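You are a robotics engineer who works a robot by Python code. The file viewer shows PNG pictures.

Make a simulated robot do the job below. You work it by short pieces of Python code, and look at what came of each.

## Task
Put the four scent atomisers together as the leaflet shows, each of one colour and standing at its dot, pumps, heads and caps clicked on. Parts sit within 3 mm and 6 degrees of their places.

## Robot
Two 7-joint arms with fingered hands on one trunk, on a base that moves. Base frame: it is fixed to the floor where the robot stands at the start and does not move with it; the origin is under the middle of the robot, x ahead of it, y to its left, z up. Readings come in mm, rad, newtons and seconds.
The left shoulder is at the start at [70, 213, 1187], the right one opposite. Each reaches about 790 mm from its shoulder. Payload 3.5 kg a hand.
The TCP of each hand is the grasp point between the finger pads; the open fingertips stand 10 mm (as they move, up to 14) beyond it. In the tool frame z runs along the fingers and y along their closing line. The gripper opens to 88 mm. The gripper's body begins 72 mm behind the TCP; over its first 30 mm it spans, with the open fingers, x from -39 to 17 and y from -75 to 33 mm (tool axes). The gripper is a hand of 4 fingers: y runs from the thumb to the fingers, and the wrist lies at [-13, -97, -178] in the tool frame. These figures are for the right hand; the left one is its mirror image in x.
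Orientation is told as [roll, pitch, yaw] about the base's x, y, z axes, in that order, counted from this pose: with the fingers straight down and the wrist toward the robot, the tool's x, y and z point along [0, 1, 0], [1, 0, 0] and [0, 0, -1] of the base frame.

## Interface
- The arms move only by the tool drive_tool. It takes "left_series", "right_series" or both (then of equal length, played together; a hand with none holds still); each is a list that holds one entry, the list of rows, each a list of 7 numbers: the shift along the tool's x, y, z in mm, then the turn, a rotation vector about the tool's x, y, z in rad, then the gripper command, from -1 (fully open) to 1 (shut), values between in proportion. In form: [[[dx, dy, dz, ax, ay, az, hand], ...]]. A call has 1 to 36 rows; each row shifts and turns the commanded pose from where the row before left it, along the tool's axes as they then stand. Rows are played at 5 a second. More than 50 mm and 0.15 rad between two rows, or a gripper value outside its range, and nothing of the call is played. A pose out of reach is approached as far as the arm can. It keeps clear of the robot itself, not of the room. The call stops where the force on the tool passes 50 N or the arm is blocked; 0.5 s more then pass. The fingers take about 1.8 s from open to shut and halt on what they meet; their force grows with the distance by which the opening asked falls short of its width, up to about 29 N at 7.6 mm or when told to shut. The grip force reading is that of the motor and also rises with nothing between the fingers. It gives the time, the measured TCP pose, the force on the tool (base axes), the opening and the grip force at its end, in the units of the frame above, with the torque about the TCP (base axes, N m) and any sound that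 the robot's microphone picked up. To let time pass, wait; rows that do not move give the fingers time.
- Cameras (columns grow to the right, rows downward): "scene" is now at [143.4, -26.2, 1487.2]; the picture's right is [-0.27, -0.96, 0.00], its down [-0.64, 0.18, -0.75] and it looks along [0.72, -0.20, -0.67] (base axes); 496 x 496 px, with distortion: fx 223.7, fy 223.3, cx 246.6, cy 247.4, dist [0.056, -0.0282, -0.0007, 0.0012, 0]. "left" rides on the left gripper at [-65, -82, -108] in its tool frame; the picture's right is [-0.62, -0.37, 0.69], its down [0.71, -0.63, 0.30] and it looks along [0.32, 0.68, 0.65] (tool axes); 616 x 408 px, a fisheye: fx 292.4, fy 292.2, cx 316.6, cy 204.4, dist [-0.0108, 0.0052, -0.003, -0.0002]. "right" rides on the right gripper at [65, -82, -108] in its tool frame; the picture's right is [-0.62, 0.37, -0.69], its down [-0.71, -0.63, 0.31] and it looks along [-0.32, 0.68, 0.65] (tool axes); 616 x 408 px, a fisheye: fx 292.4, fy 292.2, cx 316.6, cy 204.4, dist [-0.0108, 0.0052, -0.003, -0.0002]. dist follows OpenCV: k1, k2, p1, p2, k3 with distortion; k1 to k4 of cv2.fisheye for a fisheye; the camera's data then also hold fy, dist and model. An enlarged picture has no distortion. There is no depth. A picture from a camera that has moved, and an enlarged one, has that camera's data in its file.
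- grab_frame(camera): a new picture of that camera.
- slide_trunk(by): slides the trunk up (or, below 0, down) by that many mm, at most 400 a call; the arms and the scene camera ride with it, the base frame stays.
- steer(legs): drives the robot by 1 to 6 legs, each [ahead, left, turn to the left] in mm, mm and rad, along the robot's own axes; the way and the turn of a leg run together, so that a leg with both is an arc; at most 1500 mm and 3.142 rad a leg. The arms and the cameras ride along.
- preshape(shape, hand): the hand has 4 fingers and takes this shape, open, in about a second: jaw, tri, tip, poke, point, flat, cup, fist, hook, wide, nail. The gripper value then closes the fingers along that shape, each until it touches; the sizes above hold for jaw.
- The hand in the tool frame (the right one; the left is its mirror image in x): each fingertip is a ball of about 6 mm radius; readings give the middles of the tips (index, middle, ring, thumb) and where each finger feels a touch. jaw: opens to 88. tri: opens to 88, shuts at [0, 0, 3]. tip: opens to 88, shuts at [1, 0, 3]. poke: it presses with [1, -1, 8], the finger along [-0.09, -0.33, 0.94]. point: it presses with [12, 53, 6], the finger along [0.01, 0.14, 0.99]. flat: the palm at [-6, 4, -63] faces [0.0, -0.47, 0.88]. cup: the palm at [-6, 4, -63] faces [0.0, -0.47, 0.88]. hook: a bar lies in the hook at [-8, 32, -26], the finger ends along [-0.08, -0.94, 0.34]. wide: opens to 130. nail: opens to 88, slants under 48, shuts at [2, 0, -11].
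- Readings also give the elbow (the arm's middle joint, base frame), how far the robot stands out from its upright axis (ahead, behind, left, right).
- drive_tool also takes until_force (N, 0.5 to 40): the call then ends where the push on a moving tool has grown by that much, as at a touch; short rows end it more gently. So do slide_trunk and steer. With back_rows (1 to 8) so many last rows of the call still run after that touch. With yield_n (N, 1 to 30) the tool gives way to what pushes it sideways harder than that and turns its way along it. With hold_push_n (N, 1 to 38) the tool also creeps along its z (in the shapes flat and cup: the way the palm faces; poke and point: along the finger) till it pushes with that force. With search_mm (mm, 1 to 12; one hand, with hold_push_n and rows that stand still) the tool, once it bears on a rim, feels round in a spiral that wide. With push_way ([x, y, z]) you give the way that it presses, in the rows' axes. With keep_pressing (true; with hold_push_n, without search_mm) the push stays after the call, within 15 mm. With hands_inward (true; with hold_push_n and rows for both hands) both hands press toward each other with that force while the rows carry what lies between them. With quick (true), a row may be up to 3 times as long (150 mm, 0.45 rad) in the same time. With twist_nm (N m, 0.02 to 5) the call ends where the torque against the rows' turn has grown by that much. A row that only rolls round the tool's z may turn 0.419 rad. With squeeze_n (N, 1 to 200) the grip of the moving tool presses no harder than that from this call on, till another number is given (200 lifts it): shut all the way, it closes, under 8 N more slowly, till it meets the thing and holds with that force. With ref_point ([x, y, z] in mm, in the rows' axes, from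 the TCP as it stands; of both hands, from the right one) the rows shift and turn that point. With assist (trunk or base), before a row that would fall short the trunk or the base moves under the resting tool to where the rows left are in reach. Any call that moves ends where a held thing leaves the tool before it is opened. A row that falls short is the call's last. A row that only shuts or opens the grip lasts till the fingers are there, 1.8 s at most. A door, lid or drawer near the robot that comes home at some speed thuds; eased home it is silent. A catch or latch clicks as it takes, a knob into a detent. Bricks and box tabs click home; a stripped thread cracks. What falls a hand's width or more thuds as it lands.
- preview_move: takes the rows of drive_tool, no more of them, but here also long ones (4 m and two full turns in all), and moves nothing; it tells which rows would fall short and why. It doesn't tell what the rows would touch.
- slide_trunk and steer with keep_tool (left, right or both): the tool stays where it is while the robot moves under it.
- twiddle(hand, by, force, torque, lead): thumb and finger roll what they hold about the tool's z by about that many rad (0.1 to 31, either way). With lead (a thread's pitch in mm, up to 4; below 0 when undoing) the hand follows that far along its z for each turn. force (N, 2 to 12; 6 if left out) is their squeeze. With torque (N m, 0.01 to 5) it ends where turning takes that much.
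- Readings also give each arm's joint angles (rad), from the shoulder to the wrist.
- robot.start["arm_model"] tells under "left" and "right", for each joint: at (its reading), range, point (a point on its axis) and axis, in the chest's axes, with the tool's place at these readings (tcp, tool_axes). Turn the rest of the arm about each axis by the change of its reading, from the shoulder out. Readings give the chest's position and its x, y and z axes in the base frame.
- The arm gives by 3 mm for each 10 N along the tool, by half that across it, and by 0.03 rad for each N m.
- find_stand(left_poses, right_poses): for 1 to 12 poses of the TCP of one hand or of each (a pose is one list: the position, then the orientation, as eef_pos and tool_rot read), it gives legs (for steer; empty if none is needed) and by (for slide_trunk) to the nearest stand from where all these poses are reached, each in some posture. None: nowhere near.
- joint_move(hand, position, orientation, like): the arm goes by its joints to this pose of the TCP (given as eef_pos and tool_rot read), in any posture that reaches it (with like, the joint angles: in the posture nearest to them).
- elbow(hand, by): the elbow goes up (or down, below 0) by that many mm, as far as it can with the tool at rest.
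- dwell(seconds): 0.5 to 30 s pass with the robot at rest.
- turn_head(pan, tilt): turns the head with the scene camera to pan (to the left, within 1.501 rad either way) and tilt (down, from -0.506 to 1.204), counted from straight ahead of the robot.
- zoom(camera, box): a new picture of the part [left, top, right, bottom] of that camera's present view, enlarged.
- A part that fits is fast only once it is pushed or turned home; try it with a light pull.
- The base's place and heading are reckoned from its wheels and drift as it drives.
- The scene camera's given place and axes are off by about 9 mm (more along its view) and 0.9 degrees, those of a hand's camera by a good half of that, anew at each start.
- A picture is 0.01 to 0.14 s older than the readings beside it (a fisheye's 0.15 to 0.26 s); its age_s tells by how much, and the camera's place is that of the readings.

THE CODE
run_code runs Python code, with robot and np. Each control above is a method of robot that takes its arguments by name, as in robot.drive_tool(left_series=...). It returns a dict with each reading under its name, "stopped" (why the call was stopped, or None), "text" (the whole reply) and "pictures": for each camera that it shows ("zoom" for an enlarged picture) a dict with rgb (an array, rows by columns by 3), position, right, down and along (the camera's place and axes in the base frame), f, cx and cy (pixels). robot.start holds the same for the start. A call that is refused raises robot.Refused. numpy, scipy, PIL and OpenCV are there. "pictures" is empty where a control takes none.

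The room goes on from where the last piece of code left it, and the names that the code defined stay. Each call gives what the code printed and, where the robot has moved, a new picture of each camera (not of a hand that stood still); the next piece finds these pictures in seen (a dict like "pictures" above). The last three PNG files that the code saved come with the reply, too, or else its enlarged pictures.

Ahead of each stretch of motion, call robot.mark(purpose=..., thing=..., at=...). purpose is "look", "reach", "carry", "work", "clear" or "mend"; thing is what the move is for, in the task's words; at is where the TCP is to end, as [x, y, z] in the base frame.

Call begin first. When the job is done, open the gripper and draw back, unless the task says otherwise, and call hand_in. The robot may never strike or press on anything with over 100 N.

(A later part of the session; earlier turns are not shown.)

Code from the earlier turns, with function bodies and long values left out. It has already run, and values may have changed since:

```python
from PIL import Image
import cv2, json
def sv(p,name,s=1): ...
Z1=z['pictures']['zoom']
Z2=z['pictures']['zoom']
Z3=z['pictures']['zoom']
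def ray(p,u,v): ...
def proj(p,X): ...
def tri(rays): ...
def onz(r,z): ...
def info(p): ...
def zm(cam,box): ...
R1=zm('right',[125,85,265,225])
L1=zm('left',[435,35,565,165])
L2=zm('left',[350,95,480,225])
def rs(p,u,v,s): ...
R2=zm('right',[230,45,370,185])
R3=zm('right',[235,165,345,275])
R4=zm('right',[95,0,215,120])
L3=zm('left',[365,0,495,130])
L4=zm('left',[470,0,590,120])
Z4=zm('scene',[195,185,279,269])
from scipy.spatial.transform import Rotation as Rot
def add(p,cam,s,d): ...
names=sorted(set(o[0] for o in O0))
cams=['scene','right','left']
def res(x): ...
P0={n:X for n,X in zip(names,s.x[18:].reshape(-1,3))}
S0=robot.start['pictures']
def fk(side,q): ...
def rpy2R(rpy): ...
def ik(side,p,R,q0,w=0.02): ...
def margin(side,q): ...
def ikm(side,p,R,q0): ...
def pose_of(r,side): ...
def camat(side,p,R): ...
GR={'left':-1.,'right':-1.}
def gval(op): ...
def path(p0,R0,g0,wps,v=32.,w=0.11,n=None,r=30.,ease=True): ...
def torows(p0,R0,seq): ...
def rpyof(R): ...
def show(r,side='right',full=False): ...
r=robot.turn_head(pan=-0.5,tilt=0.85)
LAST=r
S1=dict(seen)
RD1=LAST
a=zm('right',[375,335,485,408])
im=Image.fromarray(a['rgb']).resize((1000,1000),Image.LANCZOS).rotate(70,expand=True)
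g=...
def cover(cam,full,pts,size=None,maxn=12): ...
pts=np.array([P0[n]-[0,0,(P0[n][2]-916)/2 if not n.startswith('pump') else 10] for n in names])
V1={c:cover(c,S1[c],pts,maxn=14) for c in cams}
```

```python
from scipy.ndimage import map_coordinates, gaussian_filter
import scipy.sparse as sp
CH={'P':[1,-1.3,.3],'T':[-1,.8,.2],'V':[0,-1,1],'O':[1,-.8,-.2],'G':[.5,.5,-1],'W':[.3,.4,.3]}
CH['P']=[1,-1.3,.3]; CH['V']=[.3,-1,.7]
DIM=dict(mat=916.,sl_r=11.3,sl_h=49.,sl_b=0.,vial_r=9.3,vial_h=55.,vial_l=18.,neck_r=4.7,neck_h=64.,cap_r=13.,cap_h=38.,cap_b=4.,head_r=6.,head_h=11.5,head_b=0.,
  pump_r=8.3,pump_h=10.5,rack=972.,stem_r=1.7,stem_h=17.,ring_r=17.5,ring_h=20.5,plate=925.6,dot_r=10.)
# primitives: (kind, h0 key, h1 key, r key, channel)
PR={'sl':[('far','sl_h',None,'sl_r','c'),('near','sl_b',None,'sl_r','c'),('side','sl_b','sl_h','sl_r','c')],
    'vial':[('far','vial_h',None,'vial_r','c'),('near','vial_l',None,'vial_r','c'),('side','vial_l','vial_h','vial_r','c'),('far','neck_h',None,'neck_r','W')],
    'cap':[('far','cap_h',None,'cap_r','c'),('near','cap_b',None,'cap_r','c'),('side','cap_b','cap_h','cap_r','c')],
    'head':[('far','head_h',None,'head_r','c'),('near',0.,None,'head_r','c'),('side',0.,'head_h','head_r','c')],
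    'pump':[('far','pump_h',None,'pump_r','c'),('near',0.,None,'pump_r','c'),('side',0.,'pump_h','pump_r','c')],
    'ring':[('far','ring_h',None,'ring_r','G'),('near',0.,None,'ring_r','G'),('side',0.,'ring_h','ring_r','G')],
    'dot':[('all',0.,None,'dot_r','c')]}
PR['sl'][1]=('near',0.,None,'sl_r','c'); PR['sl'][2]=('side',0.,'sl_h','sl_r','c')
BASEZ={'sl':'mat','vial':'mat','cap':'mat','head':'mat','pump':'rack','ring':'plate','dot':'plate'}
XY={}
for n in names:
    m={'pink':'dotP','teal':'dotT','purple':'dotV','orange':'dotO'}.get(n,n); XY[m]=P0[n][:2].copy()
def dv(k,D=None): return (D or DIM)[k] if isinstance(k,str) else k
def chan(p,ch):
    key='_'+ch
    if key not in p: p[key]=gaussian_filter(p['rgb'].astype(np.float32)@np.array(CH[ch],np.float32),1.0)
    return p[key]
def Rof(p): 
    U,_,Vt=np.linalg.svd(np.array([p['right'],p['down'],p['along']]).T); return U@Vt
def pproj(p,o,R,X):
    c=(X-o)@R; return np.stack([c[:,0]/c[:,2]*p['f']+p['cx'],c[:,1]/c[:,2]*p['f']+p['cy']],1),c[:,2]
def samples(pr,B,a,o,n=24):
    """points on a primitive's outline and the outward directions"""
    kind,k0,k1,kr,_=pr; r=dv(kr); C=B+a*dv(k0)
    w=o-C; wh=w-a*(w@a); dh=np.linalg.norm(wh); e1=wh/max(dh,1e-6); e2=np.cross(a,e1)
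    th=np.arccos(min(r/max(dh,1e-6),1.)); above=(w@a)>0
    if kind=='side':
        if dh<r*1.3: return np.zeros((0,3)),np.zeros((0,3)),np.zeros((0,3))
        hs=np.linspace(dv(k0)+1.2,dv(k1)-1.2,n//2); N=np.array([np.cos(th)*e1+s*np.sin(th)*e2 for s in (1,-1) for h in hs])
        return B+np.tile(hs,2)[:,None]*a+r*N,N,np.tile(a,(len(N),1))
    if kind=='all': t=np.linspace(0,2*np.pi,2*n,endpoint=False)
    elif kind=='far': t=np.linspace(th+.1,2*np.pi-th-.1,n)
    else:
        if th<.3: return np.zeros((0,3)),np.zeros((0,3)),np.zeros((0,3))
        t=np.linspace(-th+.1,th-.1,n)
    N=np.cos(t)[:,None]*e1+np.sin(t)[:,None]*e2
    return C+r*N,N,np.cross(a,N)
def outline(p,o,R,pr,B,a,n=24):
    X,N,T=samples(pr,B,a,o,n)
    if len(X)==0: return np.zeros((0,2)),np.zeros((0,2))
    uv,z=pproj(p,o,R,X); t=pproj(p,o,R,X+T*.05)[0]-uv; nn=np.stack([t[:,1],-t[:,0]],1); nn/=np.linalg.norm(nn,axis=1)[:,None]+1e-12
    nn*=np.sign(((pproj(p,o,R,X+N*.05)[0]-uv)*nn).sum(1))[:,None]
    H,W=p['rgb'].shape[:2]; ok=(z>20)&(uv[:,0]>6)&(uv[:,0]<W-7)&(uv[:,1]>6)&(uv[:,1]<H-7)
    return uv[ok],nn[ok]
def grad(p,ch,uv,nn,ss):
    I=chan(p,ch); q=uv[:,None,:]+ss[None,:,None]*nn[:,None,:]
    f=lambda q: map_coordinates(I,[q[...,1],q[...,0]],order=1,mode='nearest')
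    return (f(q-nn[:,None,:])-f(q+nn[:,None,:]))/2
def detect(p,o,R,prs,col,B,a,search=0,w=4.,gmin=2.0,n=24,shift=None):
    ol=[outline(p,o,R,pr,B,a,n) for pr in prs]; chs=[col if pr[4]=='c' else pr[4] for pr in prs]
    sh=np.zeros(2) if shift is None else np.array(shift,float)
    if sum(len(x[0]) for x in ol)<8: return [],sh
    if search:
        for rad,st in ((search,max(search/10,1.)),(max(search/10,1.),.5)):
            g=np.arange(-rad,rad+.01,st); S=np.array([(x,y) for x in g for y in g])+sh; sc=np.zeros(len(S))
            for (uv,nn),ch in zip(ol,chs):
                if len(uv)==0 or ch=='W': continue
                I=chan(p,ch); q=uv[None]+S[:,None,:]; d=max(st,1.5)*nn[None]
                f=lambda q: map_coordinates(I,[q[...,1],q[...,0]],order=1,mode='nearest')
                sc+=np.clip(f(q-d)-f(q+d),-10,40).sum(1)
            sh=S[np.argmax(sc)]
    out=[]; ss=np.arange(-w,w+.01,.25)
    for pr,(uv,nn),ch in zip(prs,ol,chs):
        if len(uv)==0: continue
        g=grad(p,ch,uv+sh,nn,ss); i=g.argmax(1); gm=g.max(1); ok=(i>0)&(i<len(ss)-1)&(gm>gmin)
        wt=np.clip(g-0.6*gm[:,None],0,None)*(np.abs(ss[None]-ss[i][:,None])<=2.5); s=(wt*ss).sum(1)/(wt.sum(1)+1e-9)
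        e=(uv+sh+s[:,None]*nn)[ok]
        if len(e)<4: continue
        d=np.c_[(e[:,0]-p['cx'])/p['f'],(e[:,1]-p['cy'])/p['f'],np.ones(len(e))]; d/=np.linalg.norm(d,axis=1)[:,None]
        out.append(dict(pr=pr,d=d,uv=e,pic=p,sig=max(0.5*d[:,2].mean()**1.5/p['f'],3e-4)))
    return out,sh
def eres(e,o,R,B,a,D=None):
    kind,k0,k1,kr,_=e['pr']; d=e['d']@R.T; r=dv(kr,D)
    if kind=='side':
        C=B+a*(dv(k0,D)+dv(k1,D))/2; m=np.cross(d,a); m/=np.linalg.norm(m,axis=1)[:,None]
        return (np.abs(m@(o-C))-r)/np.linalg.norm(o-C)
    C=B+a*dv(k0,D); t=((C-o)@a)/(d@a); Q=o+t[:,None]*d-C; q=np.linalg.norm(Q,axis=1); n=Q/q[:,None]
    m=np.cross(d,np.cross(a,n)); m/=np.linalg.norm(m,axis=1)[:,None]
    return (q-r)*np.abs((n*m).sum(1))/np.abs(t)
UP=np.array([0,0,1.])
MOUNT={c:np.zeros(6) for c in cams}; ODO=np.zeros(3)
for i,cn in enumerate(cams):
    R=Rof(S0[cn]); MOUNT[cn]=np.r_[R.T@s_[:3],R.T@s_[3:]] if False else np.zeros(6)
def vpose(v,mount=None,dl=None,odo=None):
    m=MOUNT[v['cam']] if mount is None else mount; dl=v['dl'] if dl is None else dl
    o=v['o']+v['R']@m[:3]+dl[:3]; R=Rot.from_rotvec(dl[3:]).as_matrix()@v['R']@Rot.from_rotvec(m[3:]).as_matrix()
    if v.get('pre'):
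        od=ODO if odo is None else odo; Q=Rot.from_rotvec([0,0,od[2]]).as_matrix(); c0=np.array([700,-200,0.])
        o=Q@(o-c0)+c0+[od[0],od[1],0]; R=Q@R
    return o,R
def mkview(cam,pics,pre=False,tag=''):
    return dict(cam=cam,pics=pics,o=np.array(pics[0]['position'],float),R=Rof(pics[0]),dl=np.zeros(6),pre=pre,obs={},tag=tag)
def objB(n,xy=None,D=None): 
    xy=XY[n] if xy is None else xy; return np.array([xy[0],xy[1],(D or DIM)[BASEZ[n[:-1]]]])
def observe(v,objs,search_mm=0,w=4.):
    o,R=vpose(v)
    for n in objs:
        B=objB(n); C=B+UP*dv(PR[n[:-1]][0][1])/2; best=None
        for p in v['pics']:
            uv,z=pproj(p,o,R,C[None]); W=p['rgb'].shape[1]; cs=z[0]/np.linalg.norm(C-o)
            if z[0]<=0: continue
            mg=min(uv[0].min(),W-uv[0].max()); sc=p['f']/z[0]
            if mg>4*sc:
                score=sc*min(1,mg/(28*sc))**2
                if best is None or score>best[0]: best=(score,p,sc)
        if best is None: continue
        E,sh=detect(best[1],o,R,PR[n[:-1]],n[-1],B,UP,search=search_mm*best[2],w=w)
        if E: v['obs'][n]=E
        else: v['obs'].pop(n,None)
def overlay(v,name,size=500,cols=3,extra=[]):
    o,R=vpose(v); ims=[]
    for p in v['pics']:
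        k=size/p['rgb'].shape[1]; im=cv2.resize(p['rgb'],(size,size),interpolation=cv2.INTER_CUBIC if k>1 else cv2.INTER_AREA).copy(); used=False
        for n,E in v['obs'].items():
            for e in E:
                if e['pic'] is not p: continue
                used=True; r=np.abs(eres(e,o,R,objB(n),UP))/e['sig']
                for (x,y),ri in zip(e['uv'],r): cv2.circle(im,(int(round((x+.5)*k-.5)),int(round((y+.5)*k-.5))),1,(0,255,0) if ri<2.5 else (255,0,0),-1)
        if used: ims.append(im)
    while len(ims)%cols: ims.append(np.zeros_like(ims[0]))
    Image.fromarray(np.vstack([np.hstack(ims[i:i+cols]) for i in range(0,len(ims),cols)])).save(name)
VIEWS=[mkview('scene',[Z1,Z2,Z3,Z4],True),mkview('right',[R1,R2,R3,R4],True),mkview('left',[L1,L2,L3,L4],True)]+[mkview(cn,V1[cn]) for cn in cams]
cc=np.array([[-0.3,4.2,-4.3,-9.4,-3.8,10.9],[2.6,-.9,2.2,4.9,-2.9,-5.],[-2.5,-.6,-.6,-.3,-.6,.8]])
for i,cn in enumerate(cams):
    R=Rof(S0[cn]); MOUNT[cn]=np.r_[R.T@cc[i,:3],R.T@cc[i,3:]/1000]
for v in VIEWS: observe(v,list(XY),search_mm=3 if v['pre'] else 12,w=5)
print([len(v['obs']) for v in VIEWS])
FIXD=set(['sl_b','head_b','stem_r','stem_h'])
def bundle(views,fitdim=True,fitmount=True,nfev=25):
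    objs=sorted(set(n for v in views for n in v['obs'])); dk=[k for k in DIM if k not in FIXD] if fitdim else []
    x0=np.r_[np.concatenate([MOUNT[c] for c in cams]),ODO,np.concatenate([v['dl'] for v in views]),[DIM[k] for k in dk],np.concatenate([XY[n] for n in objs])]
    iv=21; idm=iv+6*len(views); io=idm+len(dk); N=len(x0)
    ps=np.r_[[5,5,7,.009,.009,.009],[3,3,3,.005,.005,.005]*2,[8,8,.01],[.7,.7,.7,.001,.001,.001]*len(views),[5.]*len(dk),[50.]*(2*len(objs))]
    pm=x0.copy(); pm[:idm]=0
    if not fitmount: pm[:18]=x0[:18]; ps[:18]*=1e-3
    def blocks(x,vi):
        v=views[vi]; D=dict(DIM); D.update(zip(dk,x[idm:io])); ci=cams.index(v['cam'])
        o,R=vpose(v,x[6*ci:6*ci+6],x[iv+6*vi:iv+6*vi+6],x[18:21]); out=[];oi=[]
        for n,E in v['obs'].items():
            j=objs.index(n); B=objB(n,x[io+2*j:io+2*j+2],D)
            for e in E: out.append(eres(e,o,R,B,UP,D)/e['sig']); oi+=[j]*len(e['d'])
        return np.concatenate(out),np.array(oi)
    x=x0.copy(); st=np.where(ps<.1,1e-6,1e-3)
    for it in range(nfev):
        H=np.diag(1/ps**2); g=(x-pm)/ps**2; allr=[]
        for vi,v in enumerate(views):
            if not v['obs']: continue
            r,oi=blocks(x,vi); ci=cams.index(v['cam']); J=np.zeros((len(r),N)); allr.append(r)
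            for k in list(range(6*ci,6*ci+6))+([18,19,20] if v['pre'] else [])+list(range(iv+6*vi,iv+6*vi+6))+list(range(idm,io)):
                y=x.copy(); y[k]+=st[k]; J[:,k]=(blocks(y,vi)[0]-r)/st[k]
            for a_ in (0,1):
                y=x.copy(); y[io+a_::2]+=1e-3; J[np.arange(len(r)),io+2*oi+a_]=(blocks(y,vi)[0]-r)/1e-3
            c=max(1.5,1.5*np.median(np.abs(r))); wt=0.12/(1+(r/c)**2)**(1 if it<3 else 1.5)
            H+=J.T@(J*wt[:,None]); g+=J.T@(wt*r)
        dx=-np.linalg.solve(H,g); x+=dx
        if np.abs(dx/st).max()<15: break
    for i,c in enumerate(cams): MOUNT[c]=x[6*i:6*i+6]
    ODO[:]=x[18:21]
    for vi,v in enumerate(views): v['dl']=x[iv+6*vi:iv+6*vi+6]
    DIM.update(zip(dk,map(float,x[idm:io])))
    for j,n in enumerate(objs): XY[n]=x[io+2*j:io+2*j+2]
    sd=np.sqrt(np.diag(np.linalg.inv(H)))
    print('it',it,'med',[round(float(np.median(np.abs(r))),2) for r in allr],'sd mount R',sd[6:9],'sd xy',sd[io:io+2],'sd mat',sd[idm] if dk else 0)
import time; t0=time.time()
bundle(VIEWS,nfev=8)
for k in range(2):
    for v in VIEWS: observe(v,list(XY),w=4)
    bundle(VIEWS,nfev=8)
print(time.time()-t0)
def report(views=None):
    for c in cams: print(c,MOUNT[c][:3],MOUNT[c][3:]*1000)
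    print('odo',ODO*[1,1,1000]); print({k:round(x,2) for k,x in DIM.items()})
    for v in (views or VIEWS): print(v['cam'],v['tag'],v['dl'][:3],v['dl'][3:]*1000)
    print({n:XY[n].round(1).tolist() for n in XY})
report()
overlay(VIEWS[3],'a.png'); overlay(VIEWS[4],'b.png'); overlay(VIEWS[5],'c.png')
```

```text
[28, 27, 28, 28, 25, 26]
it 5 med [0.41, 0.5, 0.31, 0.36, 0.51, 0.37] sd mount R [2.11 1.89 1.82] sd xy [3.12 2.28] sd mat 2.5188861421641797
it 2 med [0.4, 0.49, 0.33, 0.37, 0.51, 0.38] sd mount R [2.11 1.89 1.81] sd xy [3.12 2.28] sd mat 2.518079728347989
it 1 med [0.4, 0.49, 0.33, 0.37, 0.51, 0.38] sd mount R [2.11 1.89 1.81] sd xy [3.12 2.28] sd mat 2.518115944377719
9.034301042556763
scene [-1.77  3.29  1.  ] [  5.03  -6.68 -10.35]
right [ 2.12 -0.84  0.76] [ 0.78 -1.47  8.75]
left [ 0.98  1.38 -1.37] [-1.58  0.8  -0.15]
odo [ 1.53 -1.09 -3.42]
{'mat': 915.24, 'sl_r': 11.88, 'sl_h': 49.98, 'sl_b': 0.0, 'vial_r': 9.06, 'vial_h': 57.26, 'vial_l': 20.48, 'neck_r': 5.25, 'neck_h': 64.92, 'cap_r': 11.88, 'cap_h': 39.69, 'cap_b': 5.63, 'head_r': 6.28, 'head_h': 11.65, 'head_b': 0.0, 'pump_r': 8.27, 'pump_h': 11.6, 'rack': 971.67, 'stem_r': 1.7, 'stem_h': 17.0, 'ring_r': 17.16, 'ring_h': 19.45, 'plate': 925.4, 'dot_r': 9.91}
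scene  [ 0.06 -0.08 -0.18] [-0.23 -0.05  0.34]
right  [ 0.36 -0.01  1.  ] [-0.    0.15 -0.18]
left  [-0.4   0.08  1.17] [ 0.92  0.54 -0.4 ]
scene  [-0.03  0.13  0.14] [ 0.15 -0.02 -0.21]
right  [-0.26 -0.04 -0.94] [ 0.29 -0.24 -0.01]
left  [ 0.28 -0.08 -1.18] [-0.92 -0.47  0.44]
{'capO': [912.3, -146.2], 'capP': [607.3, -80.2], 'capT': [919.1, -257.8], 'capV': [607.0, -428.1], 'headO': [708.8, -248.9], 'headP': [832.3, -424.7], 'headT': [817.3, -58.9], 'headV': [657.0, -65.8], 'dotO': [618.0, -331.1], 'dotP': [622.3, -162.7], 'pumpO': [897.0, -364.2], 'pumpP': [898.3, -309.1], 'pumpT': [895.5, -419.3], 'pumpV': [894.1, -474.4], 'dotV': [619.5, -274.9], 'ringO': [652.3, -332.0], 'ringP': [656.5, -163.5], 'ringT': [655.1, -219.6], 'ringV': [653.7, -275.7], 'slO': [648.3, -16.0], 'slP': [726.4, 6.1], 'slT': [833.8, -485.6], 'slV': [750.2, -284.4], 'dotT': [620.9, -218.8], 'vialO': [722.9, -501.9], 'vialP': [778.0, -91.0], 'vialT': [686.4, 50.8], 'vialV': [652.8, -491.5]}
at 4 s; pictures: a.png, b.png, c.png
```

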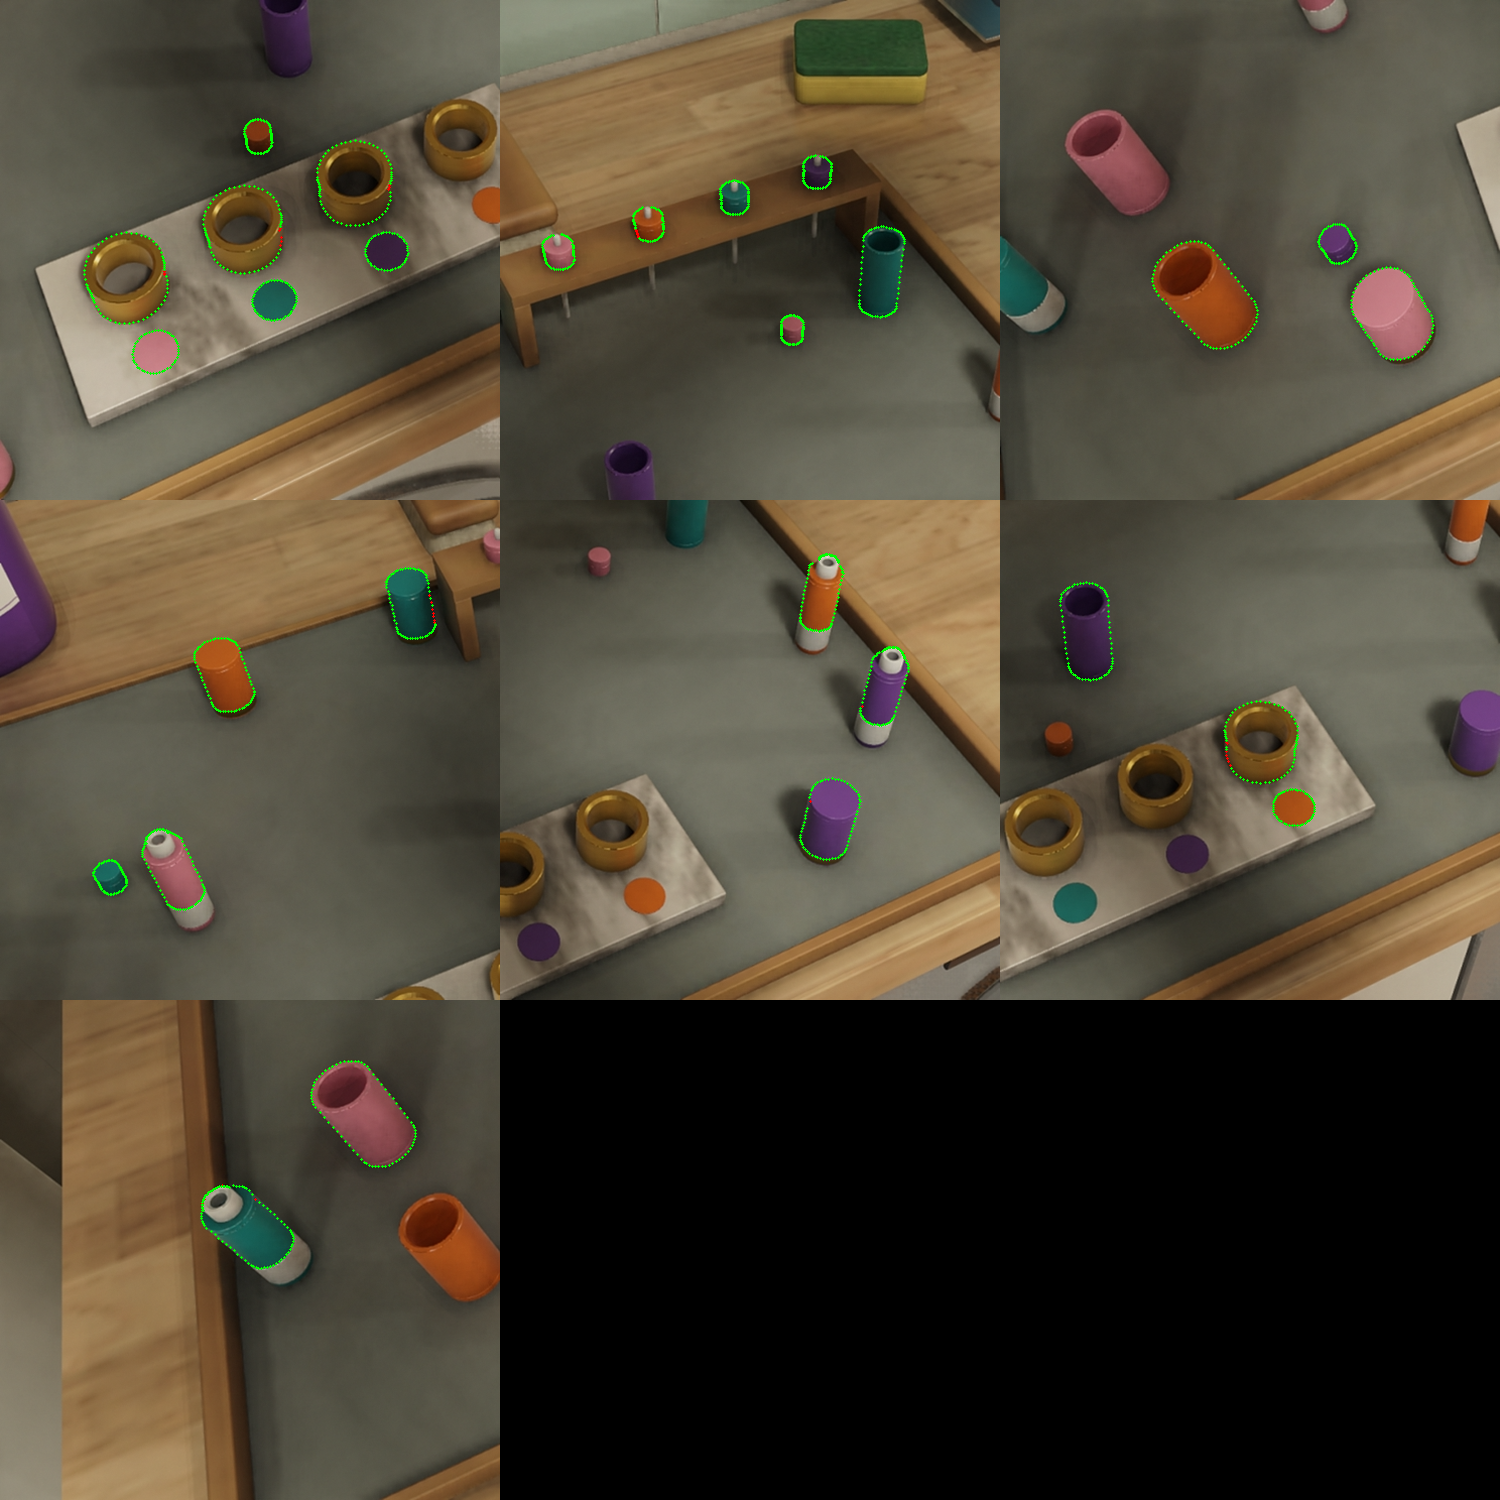

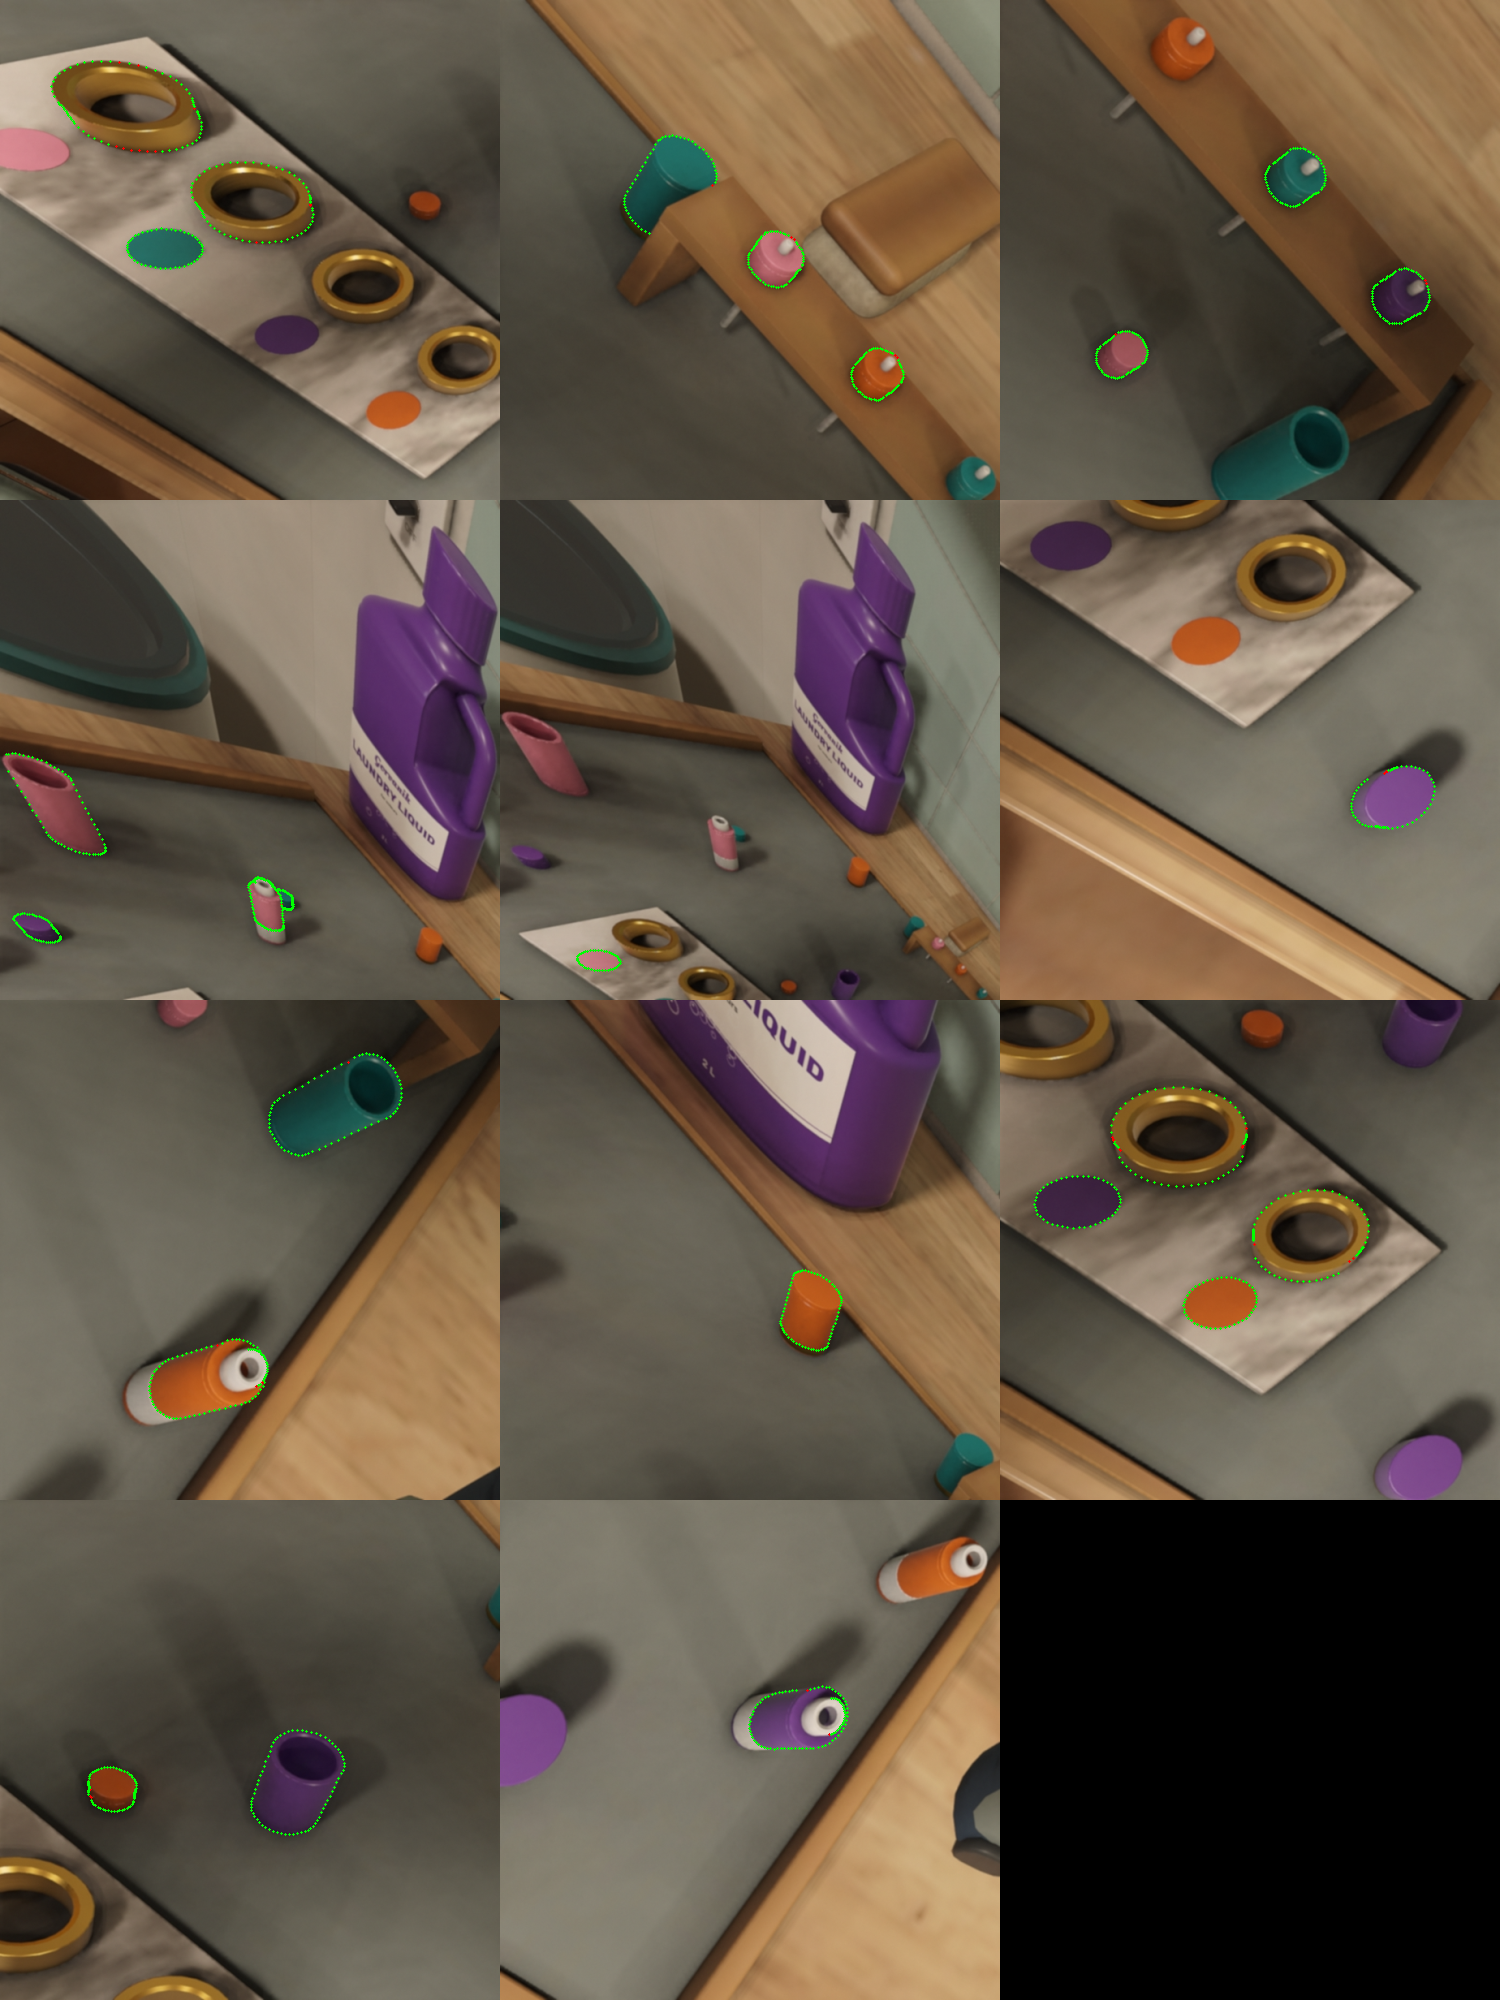

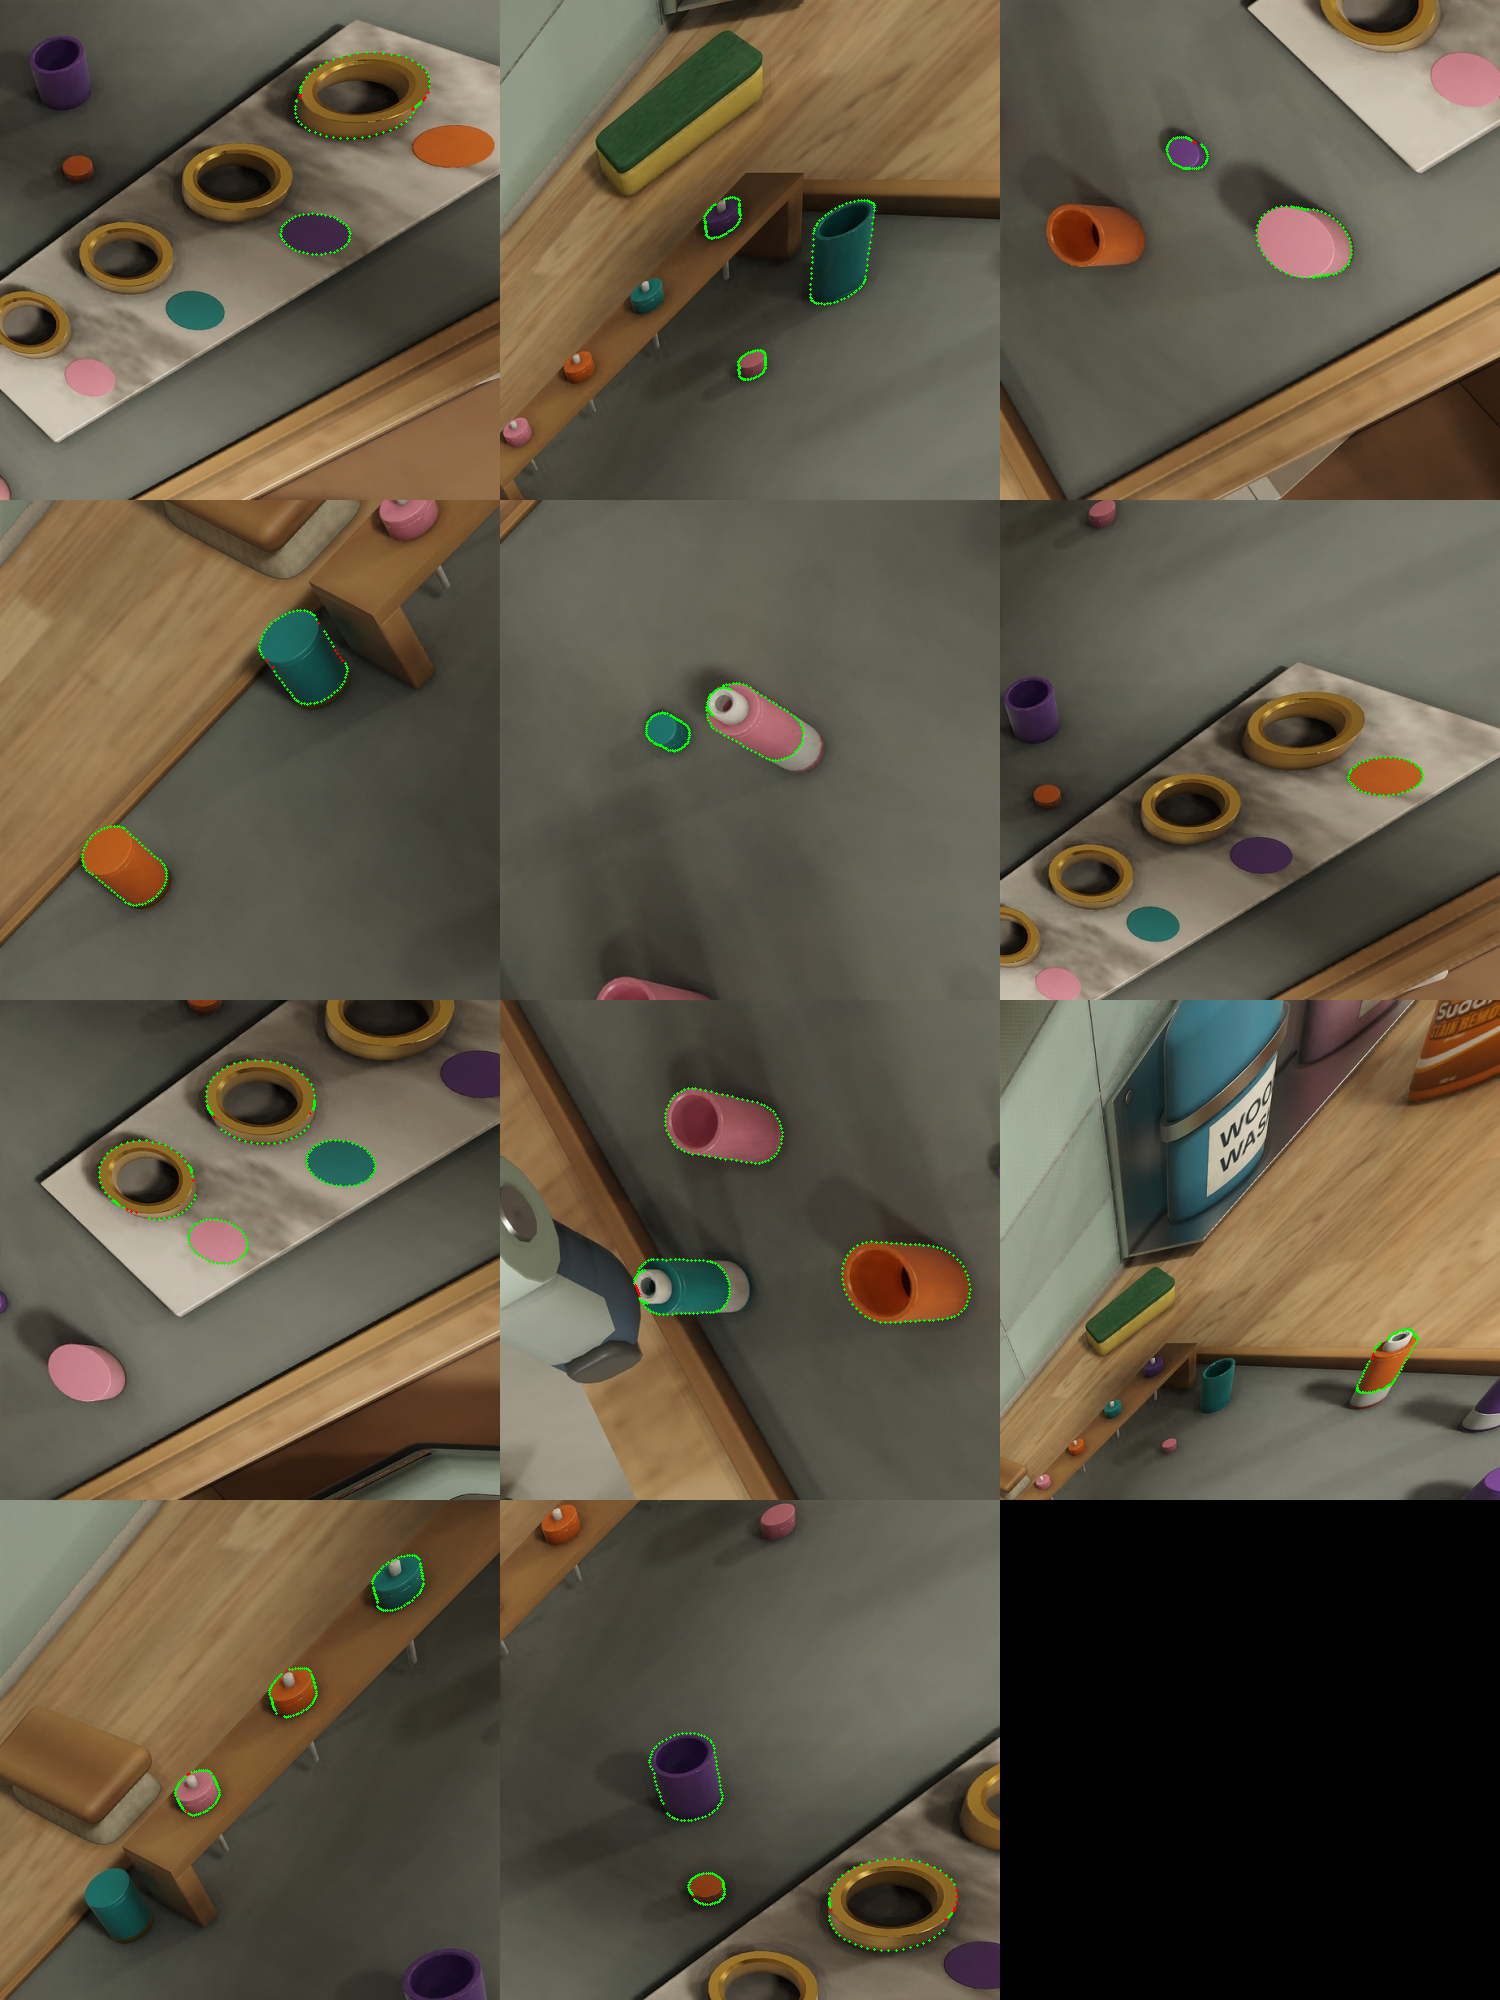

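```python
CMD={'left':(np.array([655.3,-80.6,1253.]),rpy2R([0.002,0.001,0])),'right':(np.array([650.1,-446,1213.]),rpy2R([0.001,0.001,-0.002]))}
def Y(yaw): return rpy2R([0,0,yaw])
n=13
sL=path(*CMD['left'],-1,[([553,170,1085],rpy2R([-0.76,-0.1,-0.45]),-1)],n=n)
sR=path(*CMD['right'],-1,[([*XY['slV'],1060],Y(.2),gval(50)),([*XY['slV'],1010],None,None)],n=n,r=40)
rl=torows(*CMD['left'],sL); rr=torows(*CMD['right'],sR)
print(np.array(rl)); print(np.array(rr))
print(robot.preview_move(left_series=[rl],right_series=[rr])['text'])
```

```text
[[  9.06  -3.7    6.1    0.    -0.03   0.02  -1.  ]
 [ 18.33  -7.67  11.72   0.01  -0.06   0.03  -1.  ]
 [ 23.35 -10.29  13.41   0.01  -0.07   0.04  -1.  ]
 [ 23.78 -11.2   11.84   0.01  -0.07   0.04  -1.  ]
 [ 24.06 -12.13  10.25   0.01  -0.07   0.04  -1.  ]
 [ 24.19 -13.08   8.66   0.01  -0.07   0.04  -1.  ]
 [ 24.16 -14.05   7.06   0.01  -0.07   0.04  -1.  ]
 [ 23.99 -15.02   5.49   0.01  -0.07   0.04  -1.  ]
 [ 23.66 -16.     3.93   0.01  -0.07   0.04  -1.  ]
 [ 23.19 -16.96   2.41   0.01  -0.07   0.04  -1.  ]
 [ 22.57 -17.92   0.93   0.01  -0.07   0.04  -1.  ]
 [ 13.08 -11.31  -0.29   0.    -0.04   0.03  -1.  ]
 [  5.32  -4.85  -0.33   0.    -0.02   0.01  -1.  ]]
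[[ 7.05  4.36  6.68 -0.   -0.   -0.01 -0.96]
 [14.02  8.84 13.35 -0.   -0.   -0.02 -0.89]
 [17.33 11.36 16.69 -0.   -0.   -0.02 -0.79]
 [17.08 11.73 16.69 -0.   -0.   -0.02 -0.7 ]
 [16.82 12.11 16.69 -0.   -0.   -0.02 -0.6 ]
 [16.55 12.47 16.69 -0.   -0.   -0.02 -0.51]
 [16.28 12.83 16.69 -0.   -0.   -0.02 -0.42]
 [15.99 13.19 16.68 -0.   -0.   -0.02 -0.32]
 [15.7  13.53 16.68 -0.   -0.   -0.02 -0.23]
 [11.55 10.41 19.16 -0.   -0.   -0.02 -0.14]
 [ 3.33  3.13 24.42  0.    0.    0.   -0.14]
 [ 0.    0.   15.96  0.    0.    0.   -0.14]
 [ 0.    0.    6.65  0.    0.    0.   -0.14]]
every row is in reach
left fingertips at the last pose, as now bent (base frame): [[593.0, 146.0, 1091.0], [599.0, 153.0, 1081.0], [605.0, 164.0, 1074.0], [506.0, 192.0, 1079.0]]
right fingertips at the last pose, as now bent (base frame): [[796.0, -268.0, 1008.0], [799.0, -282.0, 1007.0], [802.0, -295.0, 1010.0], [700.0, -293.0, 1009.0]]
at 4 s; pictures: scene
```

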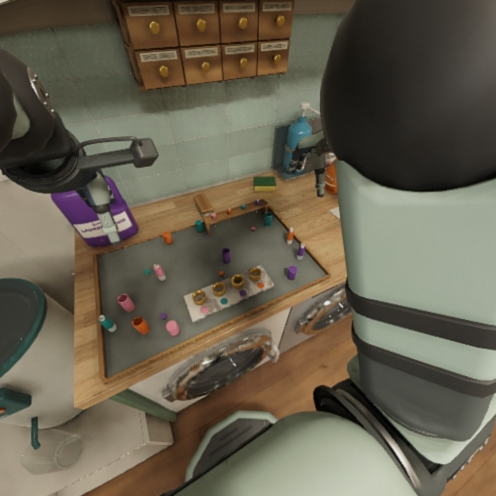

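```python
robot.mark(purpose='reach',thing='purple sleeve',at=[750,-284,958])
r=robot.preshape(shape='tri',hand='right'); print(r['right_fingertips'],r['right_opening'])
r=robot.drive_tool(left_series=[rl],right_series=[rr]); LAST=r
CMD['left']=sL[-1][:2]; CMD['right']=sR[-1][:2]; GR['right']=sR[-1][2]
print(r['text'])
```

```text
[[6.8, 49.4, 2.0], [-6.2, 49.4, 2.8], [-20.3, -6.3, -41.3], [-0.2, -50.0, 1.2]] 86.4
time: 8.3
left_eef_pos: [551.1, 170.1, 1085.0]
left_tool_rot: [-0.759, -0.099, -0.447]
left_ft_force: [1.0, 0.1, -0.1]
left_moment: [0.03, 0.02, 0.0]
left_opening: 87.7
left_grasp_force: 0.1
left_shape: jaw
left_fingertips: [[-3.6, 48.9, 1.6], [8.5, 50.7, 2.4], [23.3, 50.5, 0.1], [0.0, -50.0, 1.2]]
left_joint angles: [2.573, 1.826, 1.023, 2.168, 1.136, -0.66, -1.038]
left_elbow: [264.8, 406.9, 1134.0]
right_eef_pos: [748.1, -284.7, 1009.5]
right_tool_rot: [-0.002, -0.002, 0.2]
right_ft_force: [0.8, 0.0, -0.1]
right_moment: [-0.02, -0.01, 0.04]
right_opening: 51.2
right_grasp_force: 0.1
right_shape: tri
right_fingertips: [[8.5, 31.9, 3.7], [-7.3, 31.7, 3.9], [-20.6, -5.6, -46.4], [-0.1, -32.5, 2.8]]
right_joint angles: [2.525, -0.176, -0.239, 1.958, -0.4, 0.07, -0.093]
right_elbow: [471.3, -265.2, 1409.1]
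left joints allow a turn about the tool's z of: [3.142, -4.712]
right joints allow a turn about the tool's z of: [0.175, -1.745]
trunk travel left (down, up): [-750.0, 90.0]
robot x, y, heading: [207.2, -92.7, 0.0]
stands out: [599.0, 265.0, 571.0, 273.0]
chest position: [211.5, -95.2, 1186.6]
chest axes: [[1.0, 0.0002, -0.0022], [-0.0002, 1.0, -0.0013], [0.0022, 0.0013, 1.0]]
head pan, tilt: [-0.497, 0.852]
at 8 s; pictures: scene, right, left
```

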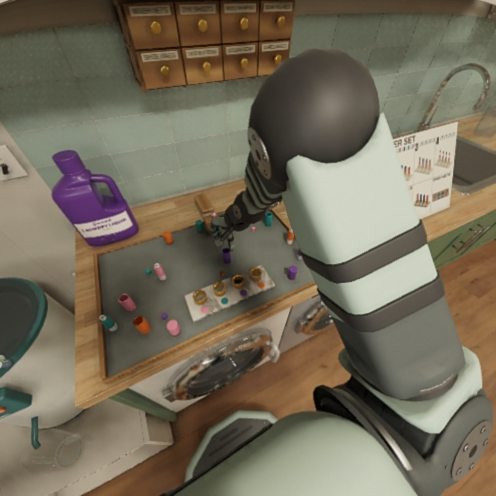

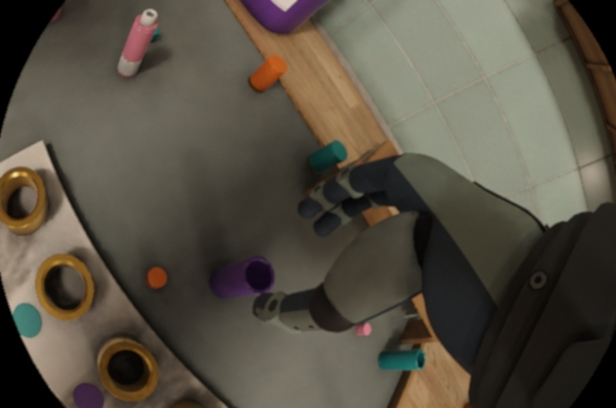

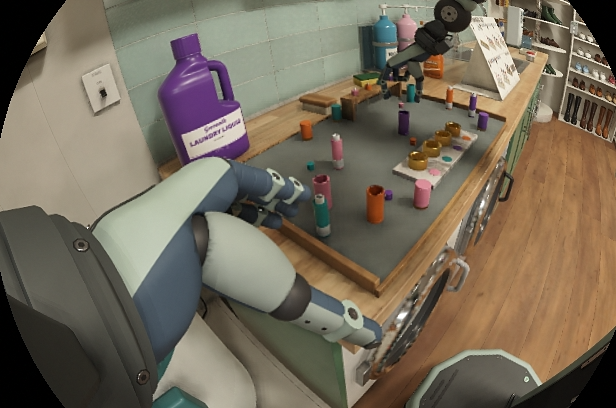

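```python
def bbox(full,B,r,h):
    t=np.linspace(0,2*np.pi,12,endpoint=False); c=np.c_[np.cos(t),np.sin(t),0*t]*r
    uv=proj(full,np.r_[B+c,B+c+UP*h]); return np.r_[uv.min(0),uv.max(0)]
def obox(full,n):
    pr=PR[n[:-1]]; return bbox(full,objB(n),dv(pr[0][3])+4,max(dv(q[1]) for q in pr)+2)
def shootb(cam,boxes,maxn=10):
    W,H=(496,496) if cam=='scene' else (616,408); size=84 if cam=='scene' else 96
    bs=[b+[-4,-4,4,4] for b in boxes if 8<(b[0]+b[2])/2<W-8 and 8<(b[1]+b[3])/2<H-8 and (cam=='scene' or np.hypot((b[0]+b[2])/2-316,(b[1]+b[3])/2-204)<305)]; out=[]
    while bs and len(out)<maxn:
        cur=bs.pop(0)
        while True:
            c=[(max(np.maximum(cur[2:],b[2:])-np.minimum(cur[:2],b[:2])),i) for i,b in enumerate(bs)]
            if not c or min(c)[0]>max(size,max(cur[2:]-cur[:2])): break
            b=bs.pop(min(c)[1]); cur=np.r_[np.minimum(cur[:2],b[:2]),np.maximum(cur[2:],b[2:])]
        s=min(max(size*.8 if cam!='scene' else size,max(cur[2:]-cur[:2])),H); c=np.clip((cur[:2]+cur[2:])/2,s/2,[W-s/2,H-s/2])
        out.append(zm(cam,[c[0]-s/2,c[1]-s/2,c[0]+s/2,c[1]+s/2]))
    return out
def prune(v,frac=.55):
    o,R=vpose(v)
    for n in list(v['obs']):
        r=np.concatenate([np.abs(eres(e,o,R,objB(n),UP))/e['sig'] for e in v['obs'][n]])
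        tot=sum(48 if pr[0]=='all' else 24 for pr in PR[n[:-1]])
        if (r<3).sum()<frac*tot*.8: del v['obs'][n]
def localize(v,it=8,sp=.8,sr=.0012):
    ps=np.array([sp]*3+[sr]*3); x=v['dl'].copy()
    def f(x):
        o,R=vpose(v,dl=x); return np.concatenate([eres(e,o,R,objB(n),UP)/e['sig'] for n,E in v['obs'].items() for e in E])
    if not v['obs']: return
    for i in range(it):
        r=f(x); J=np.stack([(f(x+np.eye(6)[k]*ps[k]*1e-3)-r)/(ps[k]*1e-3) for k in range(6)],1)
        c=max(1.5,1.5*np.median(np.abs(r))); wt=.12/(1+(r/c)**2)**1.5
        H=J.T@(J*wt[:,None])+np.diag(1/ps**2); x-=np.linalg.solve(H,J.T@(wt*r)+x/ps**2)
    v['dl']=x; v['sd']=np.sqrt(np.diag(np.linalg.inv(H))); v['med']=float(np.median(np.abs(r)))
GONE=set()
def newview(cam,objs=None,search=4,tag='',maxn=10,sp=.8,sr=.0012):
    full=robot.grab_frame(camera=cam)['pictures'][cam]
    objs=[n for n in (objs or XY) if n not in GONE]
    objs.sort(key=lambda n:np.linalg.norm(objB(n)-full['position']))
    pics=shootb(cam,[obox(full,n) for n in objs],maxn)
    v=mkview(cam,pics or [full],tag=tag); v['full']=full
    if pics:
        observe(v,objs,search_mm=search,w=5); localize(v,sp=sp,sr=sr); observe(v,objs,w=5); localize(v,sp=sp,sr=sr); prune(v); localize(v,sp=sp,sr=sr)
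    return v
vr=newview('right',search=5,sp=3,sr=.004,tag='slV hover',maxn=14); vl=newview('left',search=8,sp=3,sr=.005); vs=newview('scene',search=5)
for v in (vr,vl,vs): print(v['cam'],list(v['obs']),v['dl'][:3],v['dl'][3:]*1000,v['med'])
VIEWS+=[vr,vl,vs]; bundle(VIEWS,nfev=8)
for v in (vr,vl,vs): observe(v,list(v['obs']),w=4)
bundle(VIEWS,nfev=8); report()
overlay(vr,'a.png',size=400,cols=4)
sv(zm('scene',[385,115,470,225]),'b.png',2)
sv(zm('left',[370,25,460,145]),'c.png',1.5)
```

```text
right ['dotT', 'dotV', 'ringP', 'headO', 'dotO', 'slV', 'vialP', 'headT', 'headP', 'capT', 'capO', 'slT'] [ 3.24  1.97 -2.3 ] [-1.09  0.52 -0.97] 0.6780210265569787
left ['vialT', 'slO', 'slP', 'capP', 'headV', 'dotP', 'ringP', 'vialP', 'headT', 'dotT', 'ringT', 'dotV', 'ringV', 'headO', 'capO', 'dotO', 'slV', 'ringO', 'capT', 'pumpP', 'capV', 'pumpO', 'vialV', 'headP', 'pumpT', 'vialO', 'slT'] [ 0.92  7.64 -1.92] [ 0.24  1.8  -1.34] 0.5662934183158578
scene ['dotP', 'dotT', 'capP', 'dotV', 'ringP', 'ringT', 'dotO', 'headV', 'ringV', 'slO', 'ringO', 'headO', 'vialT', 'capV', 'slP', 'slV', 'vialP', 'headT', 'vialO', 'pumpP', 'headP', 'capO', 'capT', 'slT'] [ 0.01  0.43 -0.11] [-0.33 -0.26 -0.16] 0.3977722633864751
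it 4 med [0.44, 0.52, 0.32, 0.38, 0.51, 0.33, 0.61, 0.42, 0.38] sd mount R [1.62 1.24 1.12] sd xy [1.71 1.01] sd mat 1.1108816641238257
it 2 med [0.45, 0.52, 0.32, 0.39, 0.5, 0.33, 0.6, 0.43, 0.38] sd mount R [1.62 1.24 1.12] sd xy [1.71 1.01] sd mat 1.1101969017534346
scene [-0.33  2.44  2.73] [  4.76  -8.5  -12.76]
right [ 1.76 -2.27 -1.31] [ 2.06 -2.62  6.41]
left [ 1.66  1.4  -3.41] [-3.79  0.48 -2.14]
odo [ 3.28 -3.28 -3.11]
{'mat': 922.0, 'sl_r': 11.75, 'sl_h': 49.18, 'sl_b': 0.0, 'vial_r': 8.97, 'vial_h': 56.17, 'vial_l': 20.0, 'neck_r': 5.14, 'neck_h': 63.97, 'cap_r': 11.73, 'cap_h': 39.15, 'cap_b': 5.55, 'head_r': 6.25, 'head_h': 11.45, 'head_b': 0.0, 'pump_r': 8.17, 'pump_h': 11.43, 'rack': 977.5, 'stem_r': 1.7, 'stem_h': 17.0, 'ring_r': 16.94, 'ring_h': 19.31, 'plate': 932.04, 'dot_r': 9.78}
scene  [ 0.09 -0.21 -0.33] [0.17 0.03 0.25]
right  [0.17 0.17 0.93] [ 0.3  -0.09 -0.08]
left  [-0.24  0.01  1.21] [ 1.22  0.55 -0.38]
scene  [-0.03 -0.03  0.26] [ 0.12  0.11 -0.01]
right  [-1.01 -0.19 -0.99] [ 0.49 -0.11  0.49]
left  [-0.19 -0.38 -1.22] [-0.81 -0.18  0.67]
right slV hover [0.87 0.25 0.21] [-0.53  0.04 -0.5 ]
left  [ 0.32  0.12 -0.15] [-0.51 -0.08  0.05]
scene  [0.02 0.25 0.03] [-0.36 -0.11 -0.02]
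{'capO': [905.1, -146.6], 'capP': [604.1, -82.4], 'capT': [912.3, -256.6], 'capV': [605.0, -425.7], 'headO': [704.7, -248.6], 'headP': [827.2, -421.6], 'headT': [811.2, -60.8], 'headV': [653.0, -68.1], 'dotO': [615.5, -329.9], 'dotP': [619.2, -163.7], 'pumpO': [890.9, -361.7], 'pumpP': [892.0, -307.3], 'pumpT': [889.6, -416.1], 'pumpV': [888.4, -470.5], 'dotV': [616.7, -274.5], 'ringO': [649.3, -330.7], 'ringP': [652.9, -164.5], 'ringT': [651.7, -219.9], 'ringV': [650.5, -275.2], 'slO': [644.5, -18.9], 'slP': [721.3, 3.1], 'slT': [828.9, -481.6], 'slV': [745.8, -283.4], 'dotT': [617.9, -219.1], 'vialO': [719.7, -498.2], 'vialP': [772.7, -92.5], 'vialT': [681.9, 47.1], 'vialV': [650.4, -488.2]}
at 8 s; pictures: a.png, b.png, c.png
```

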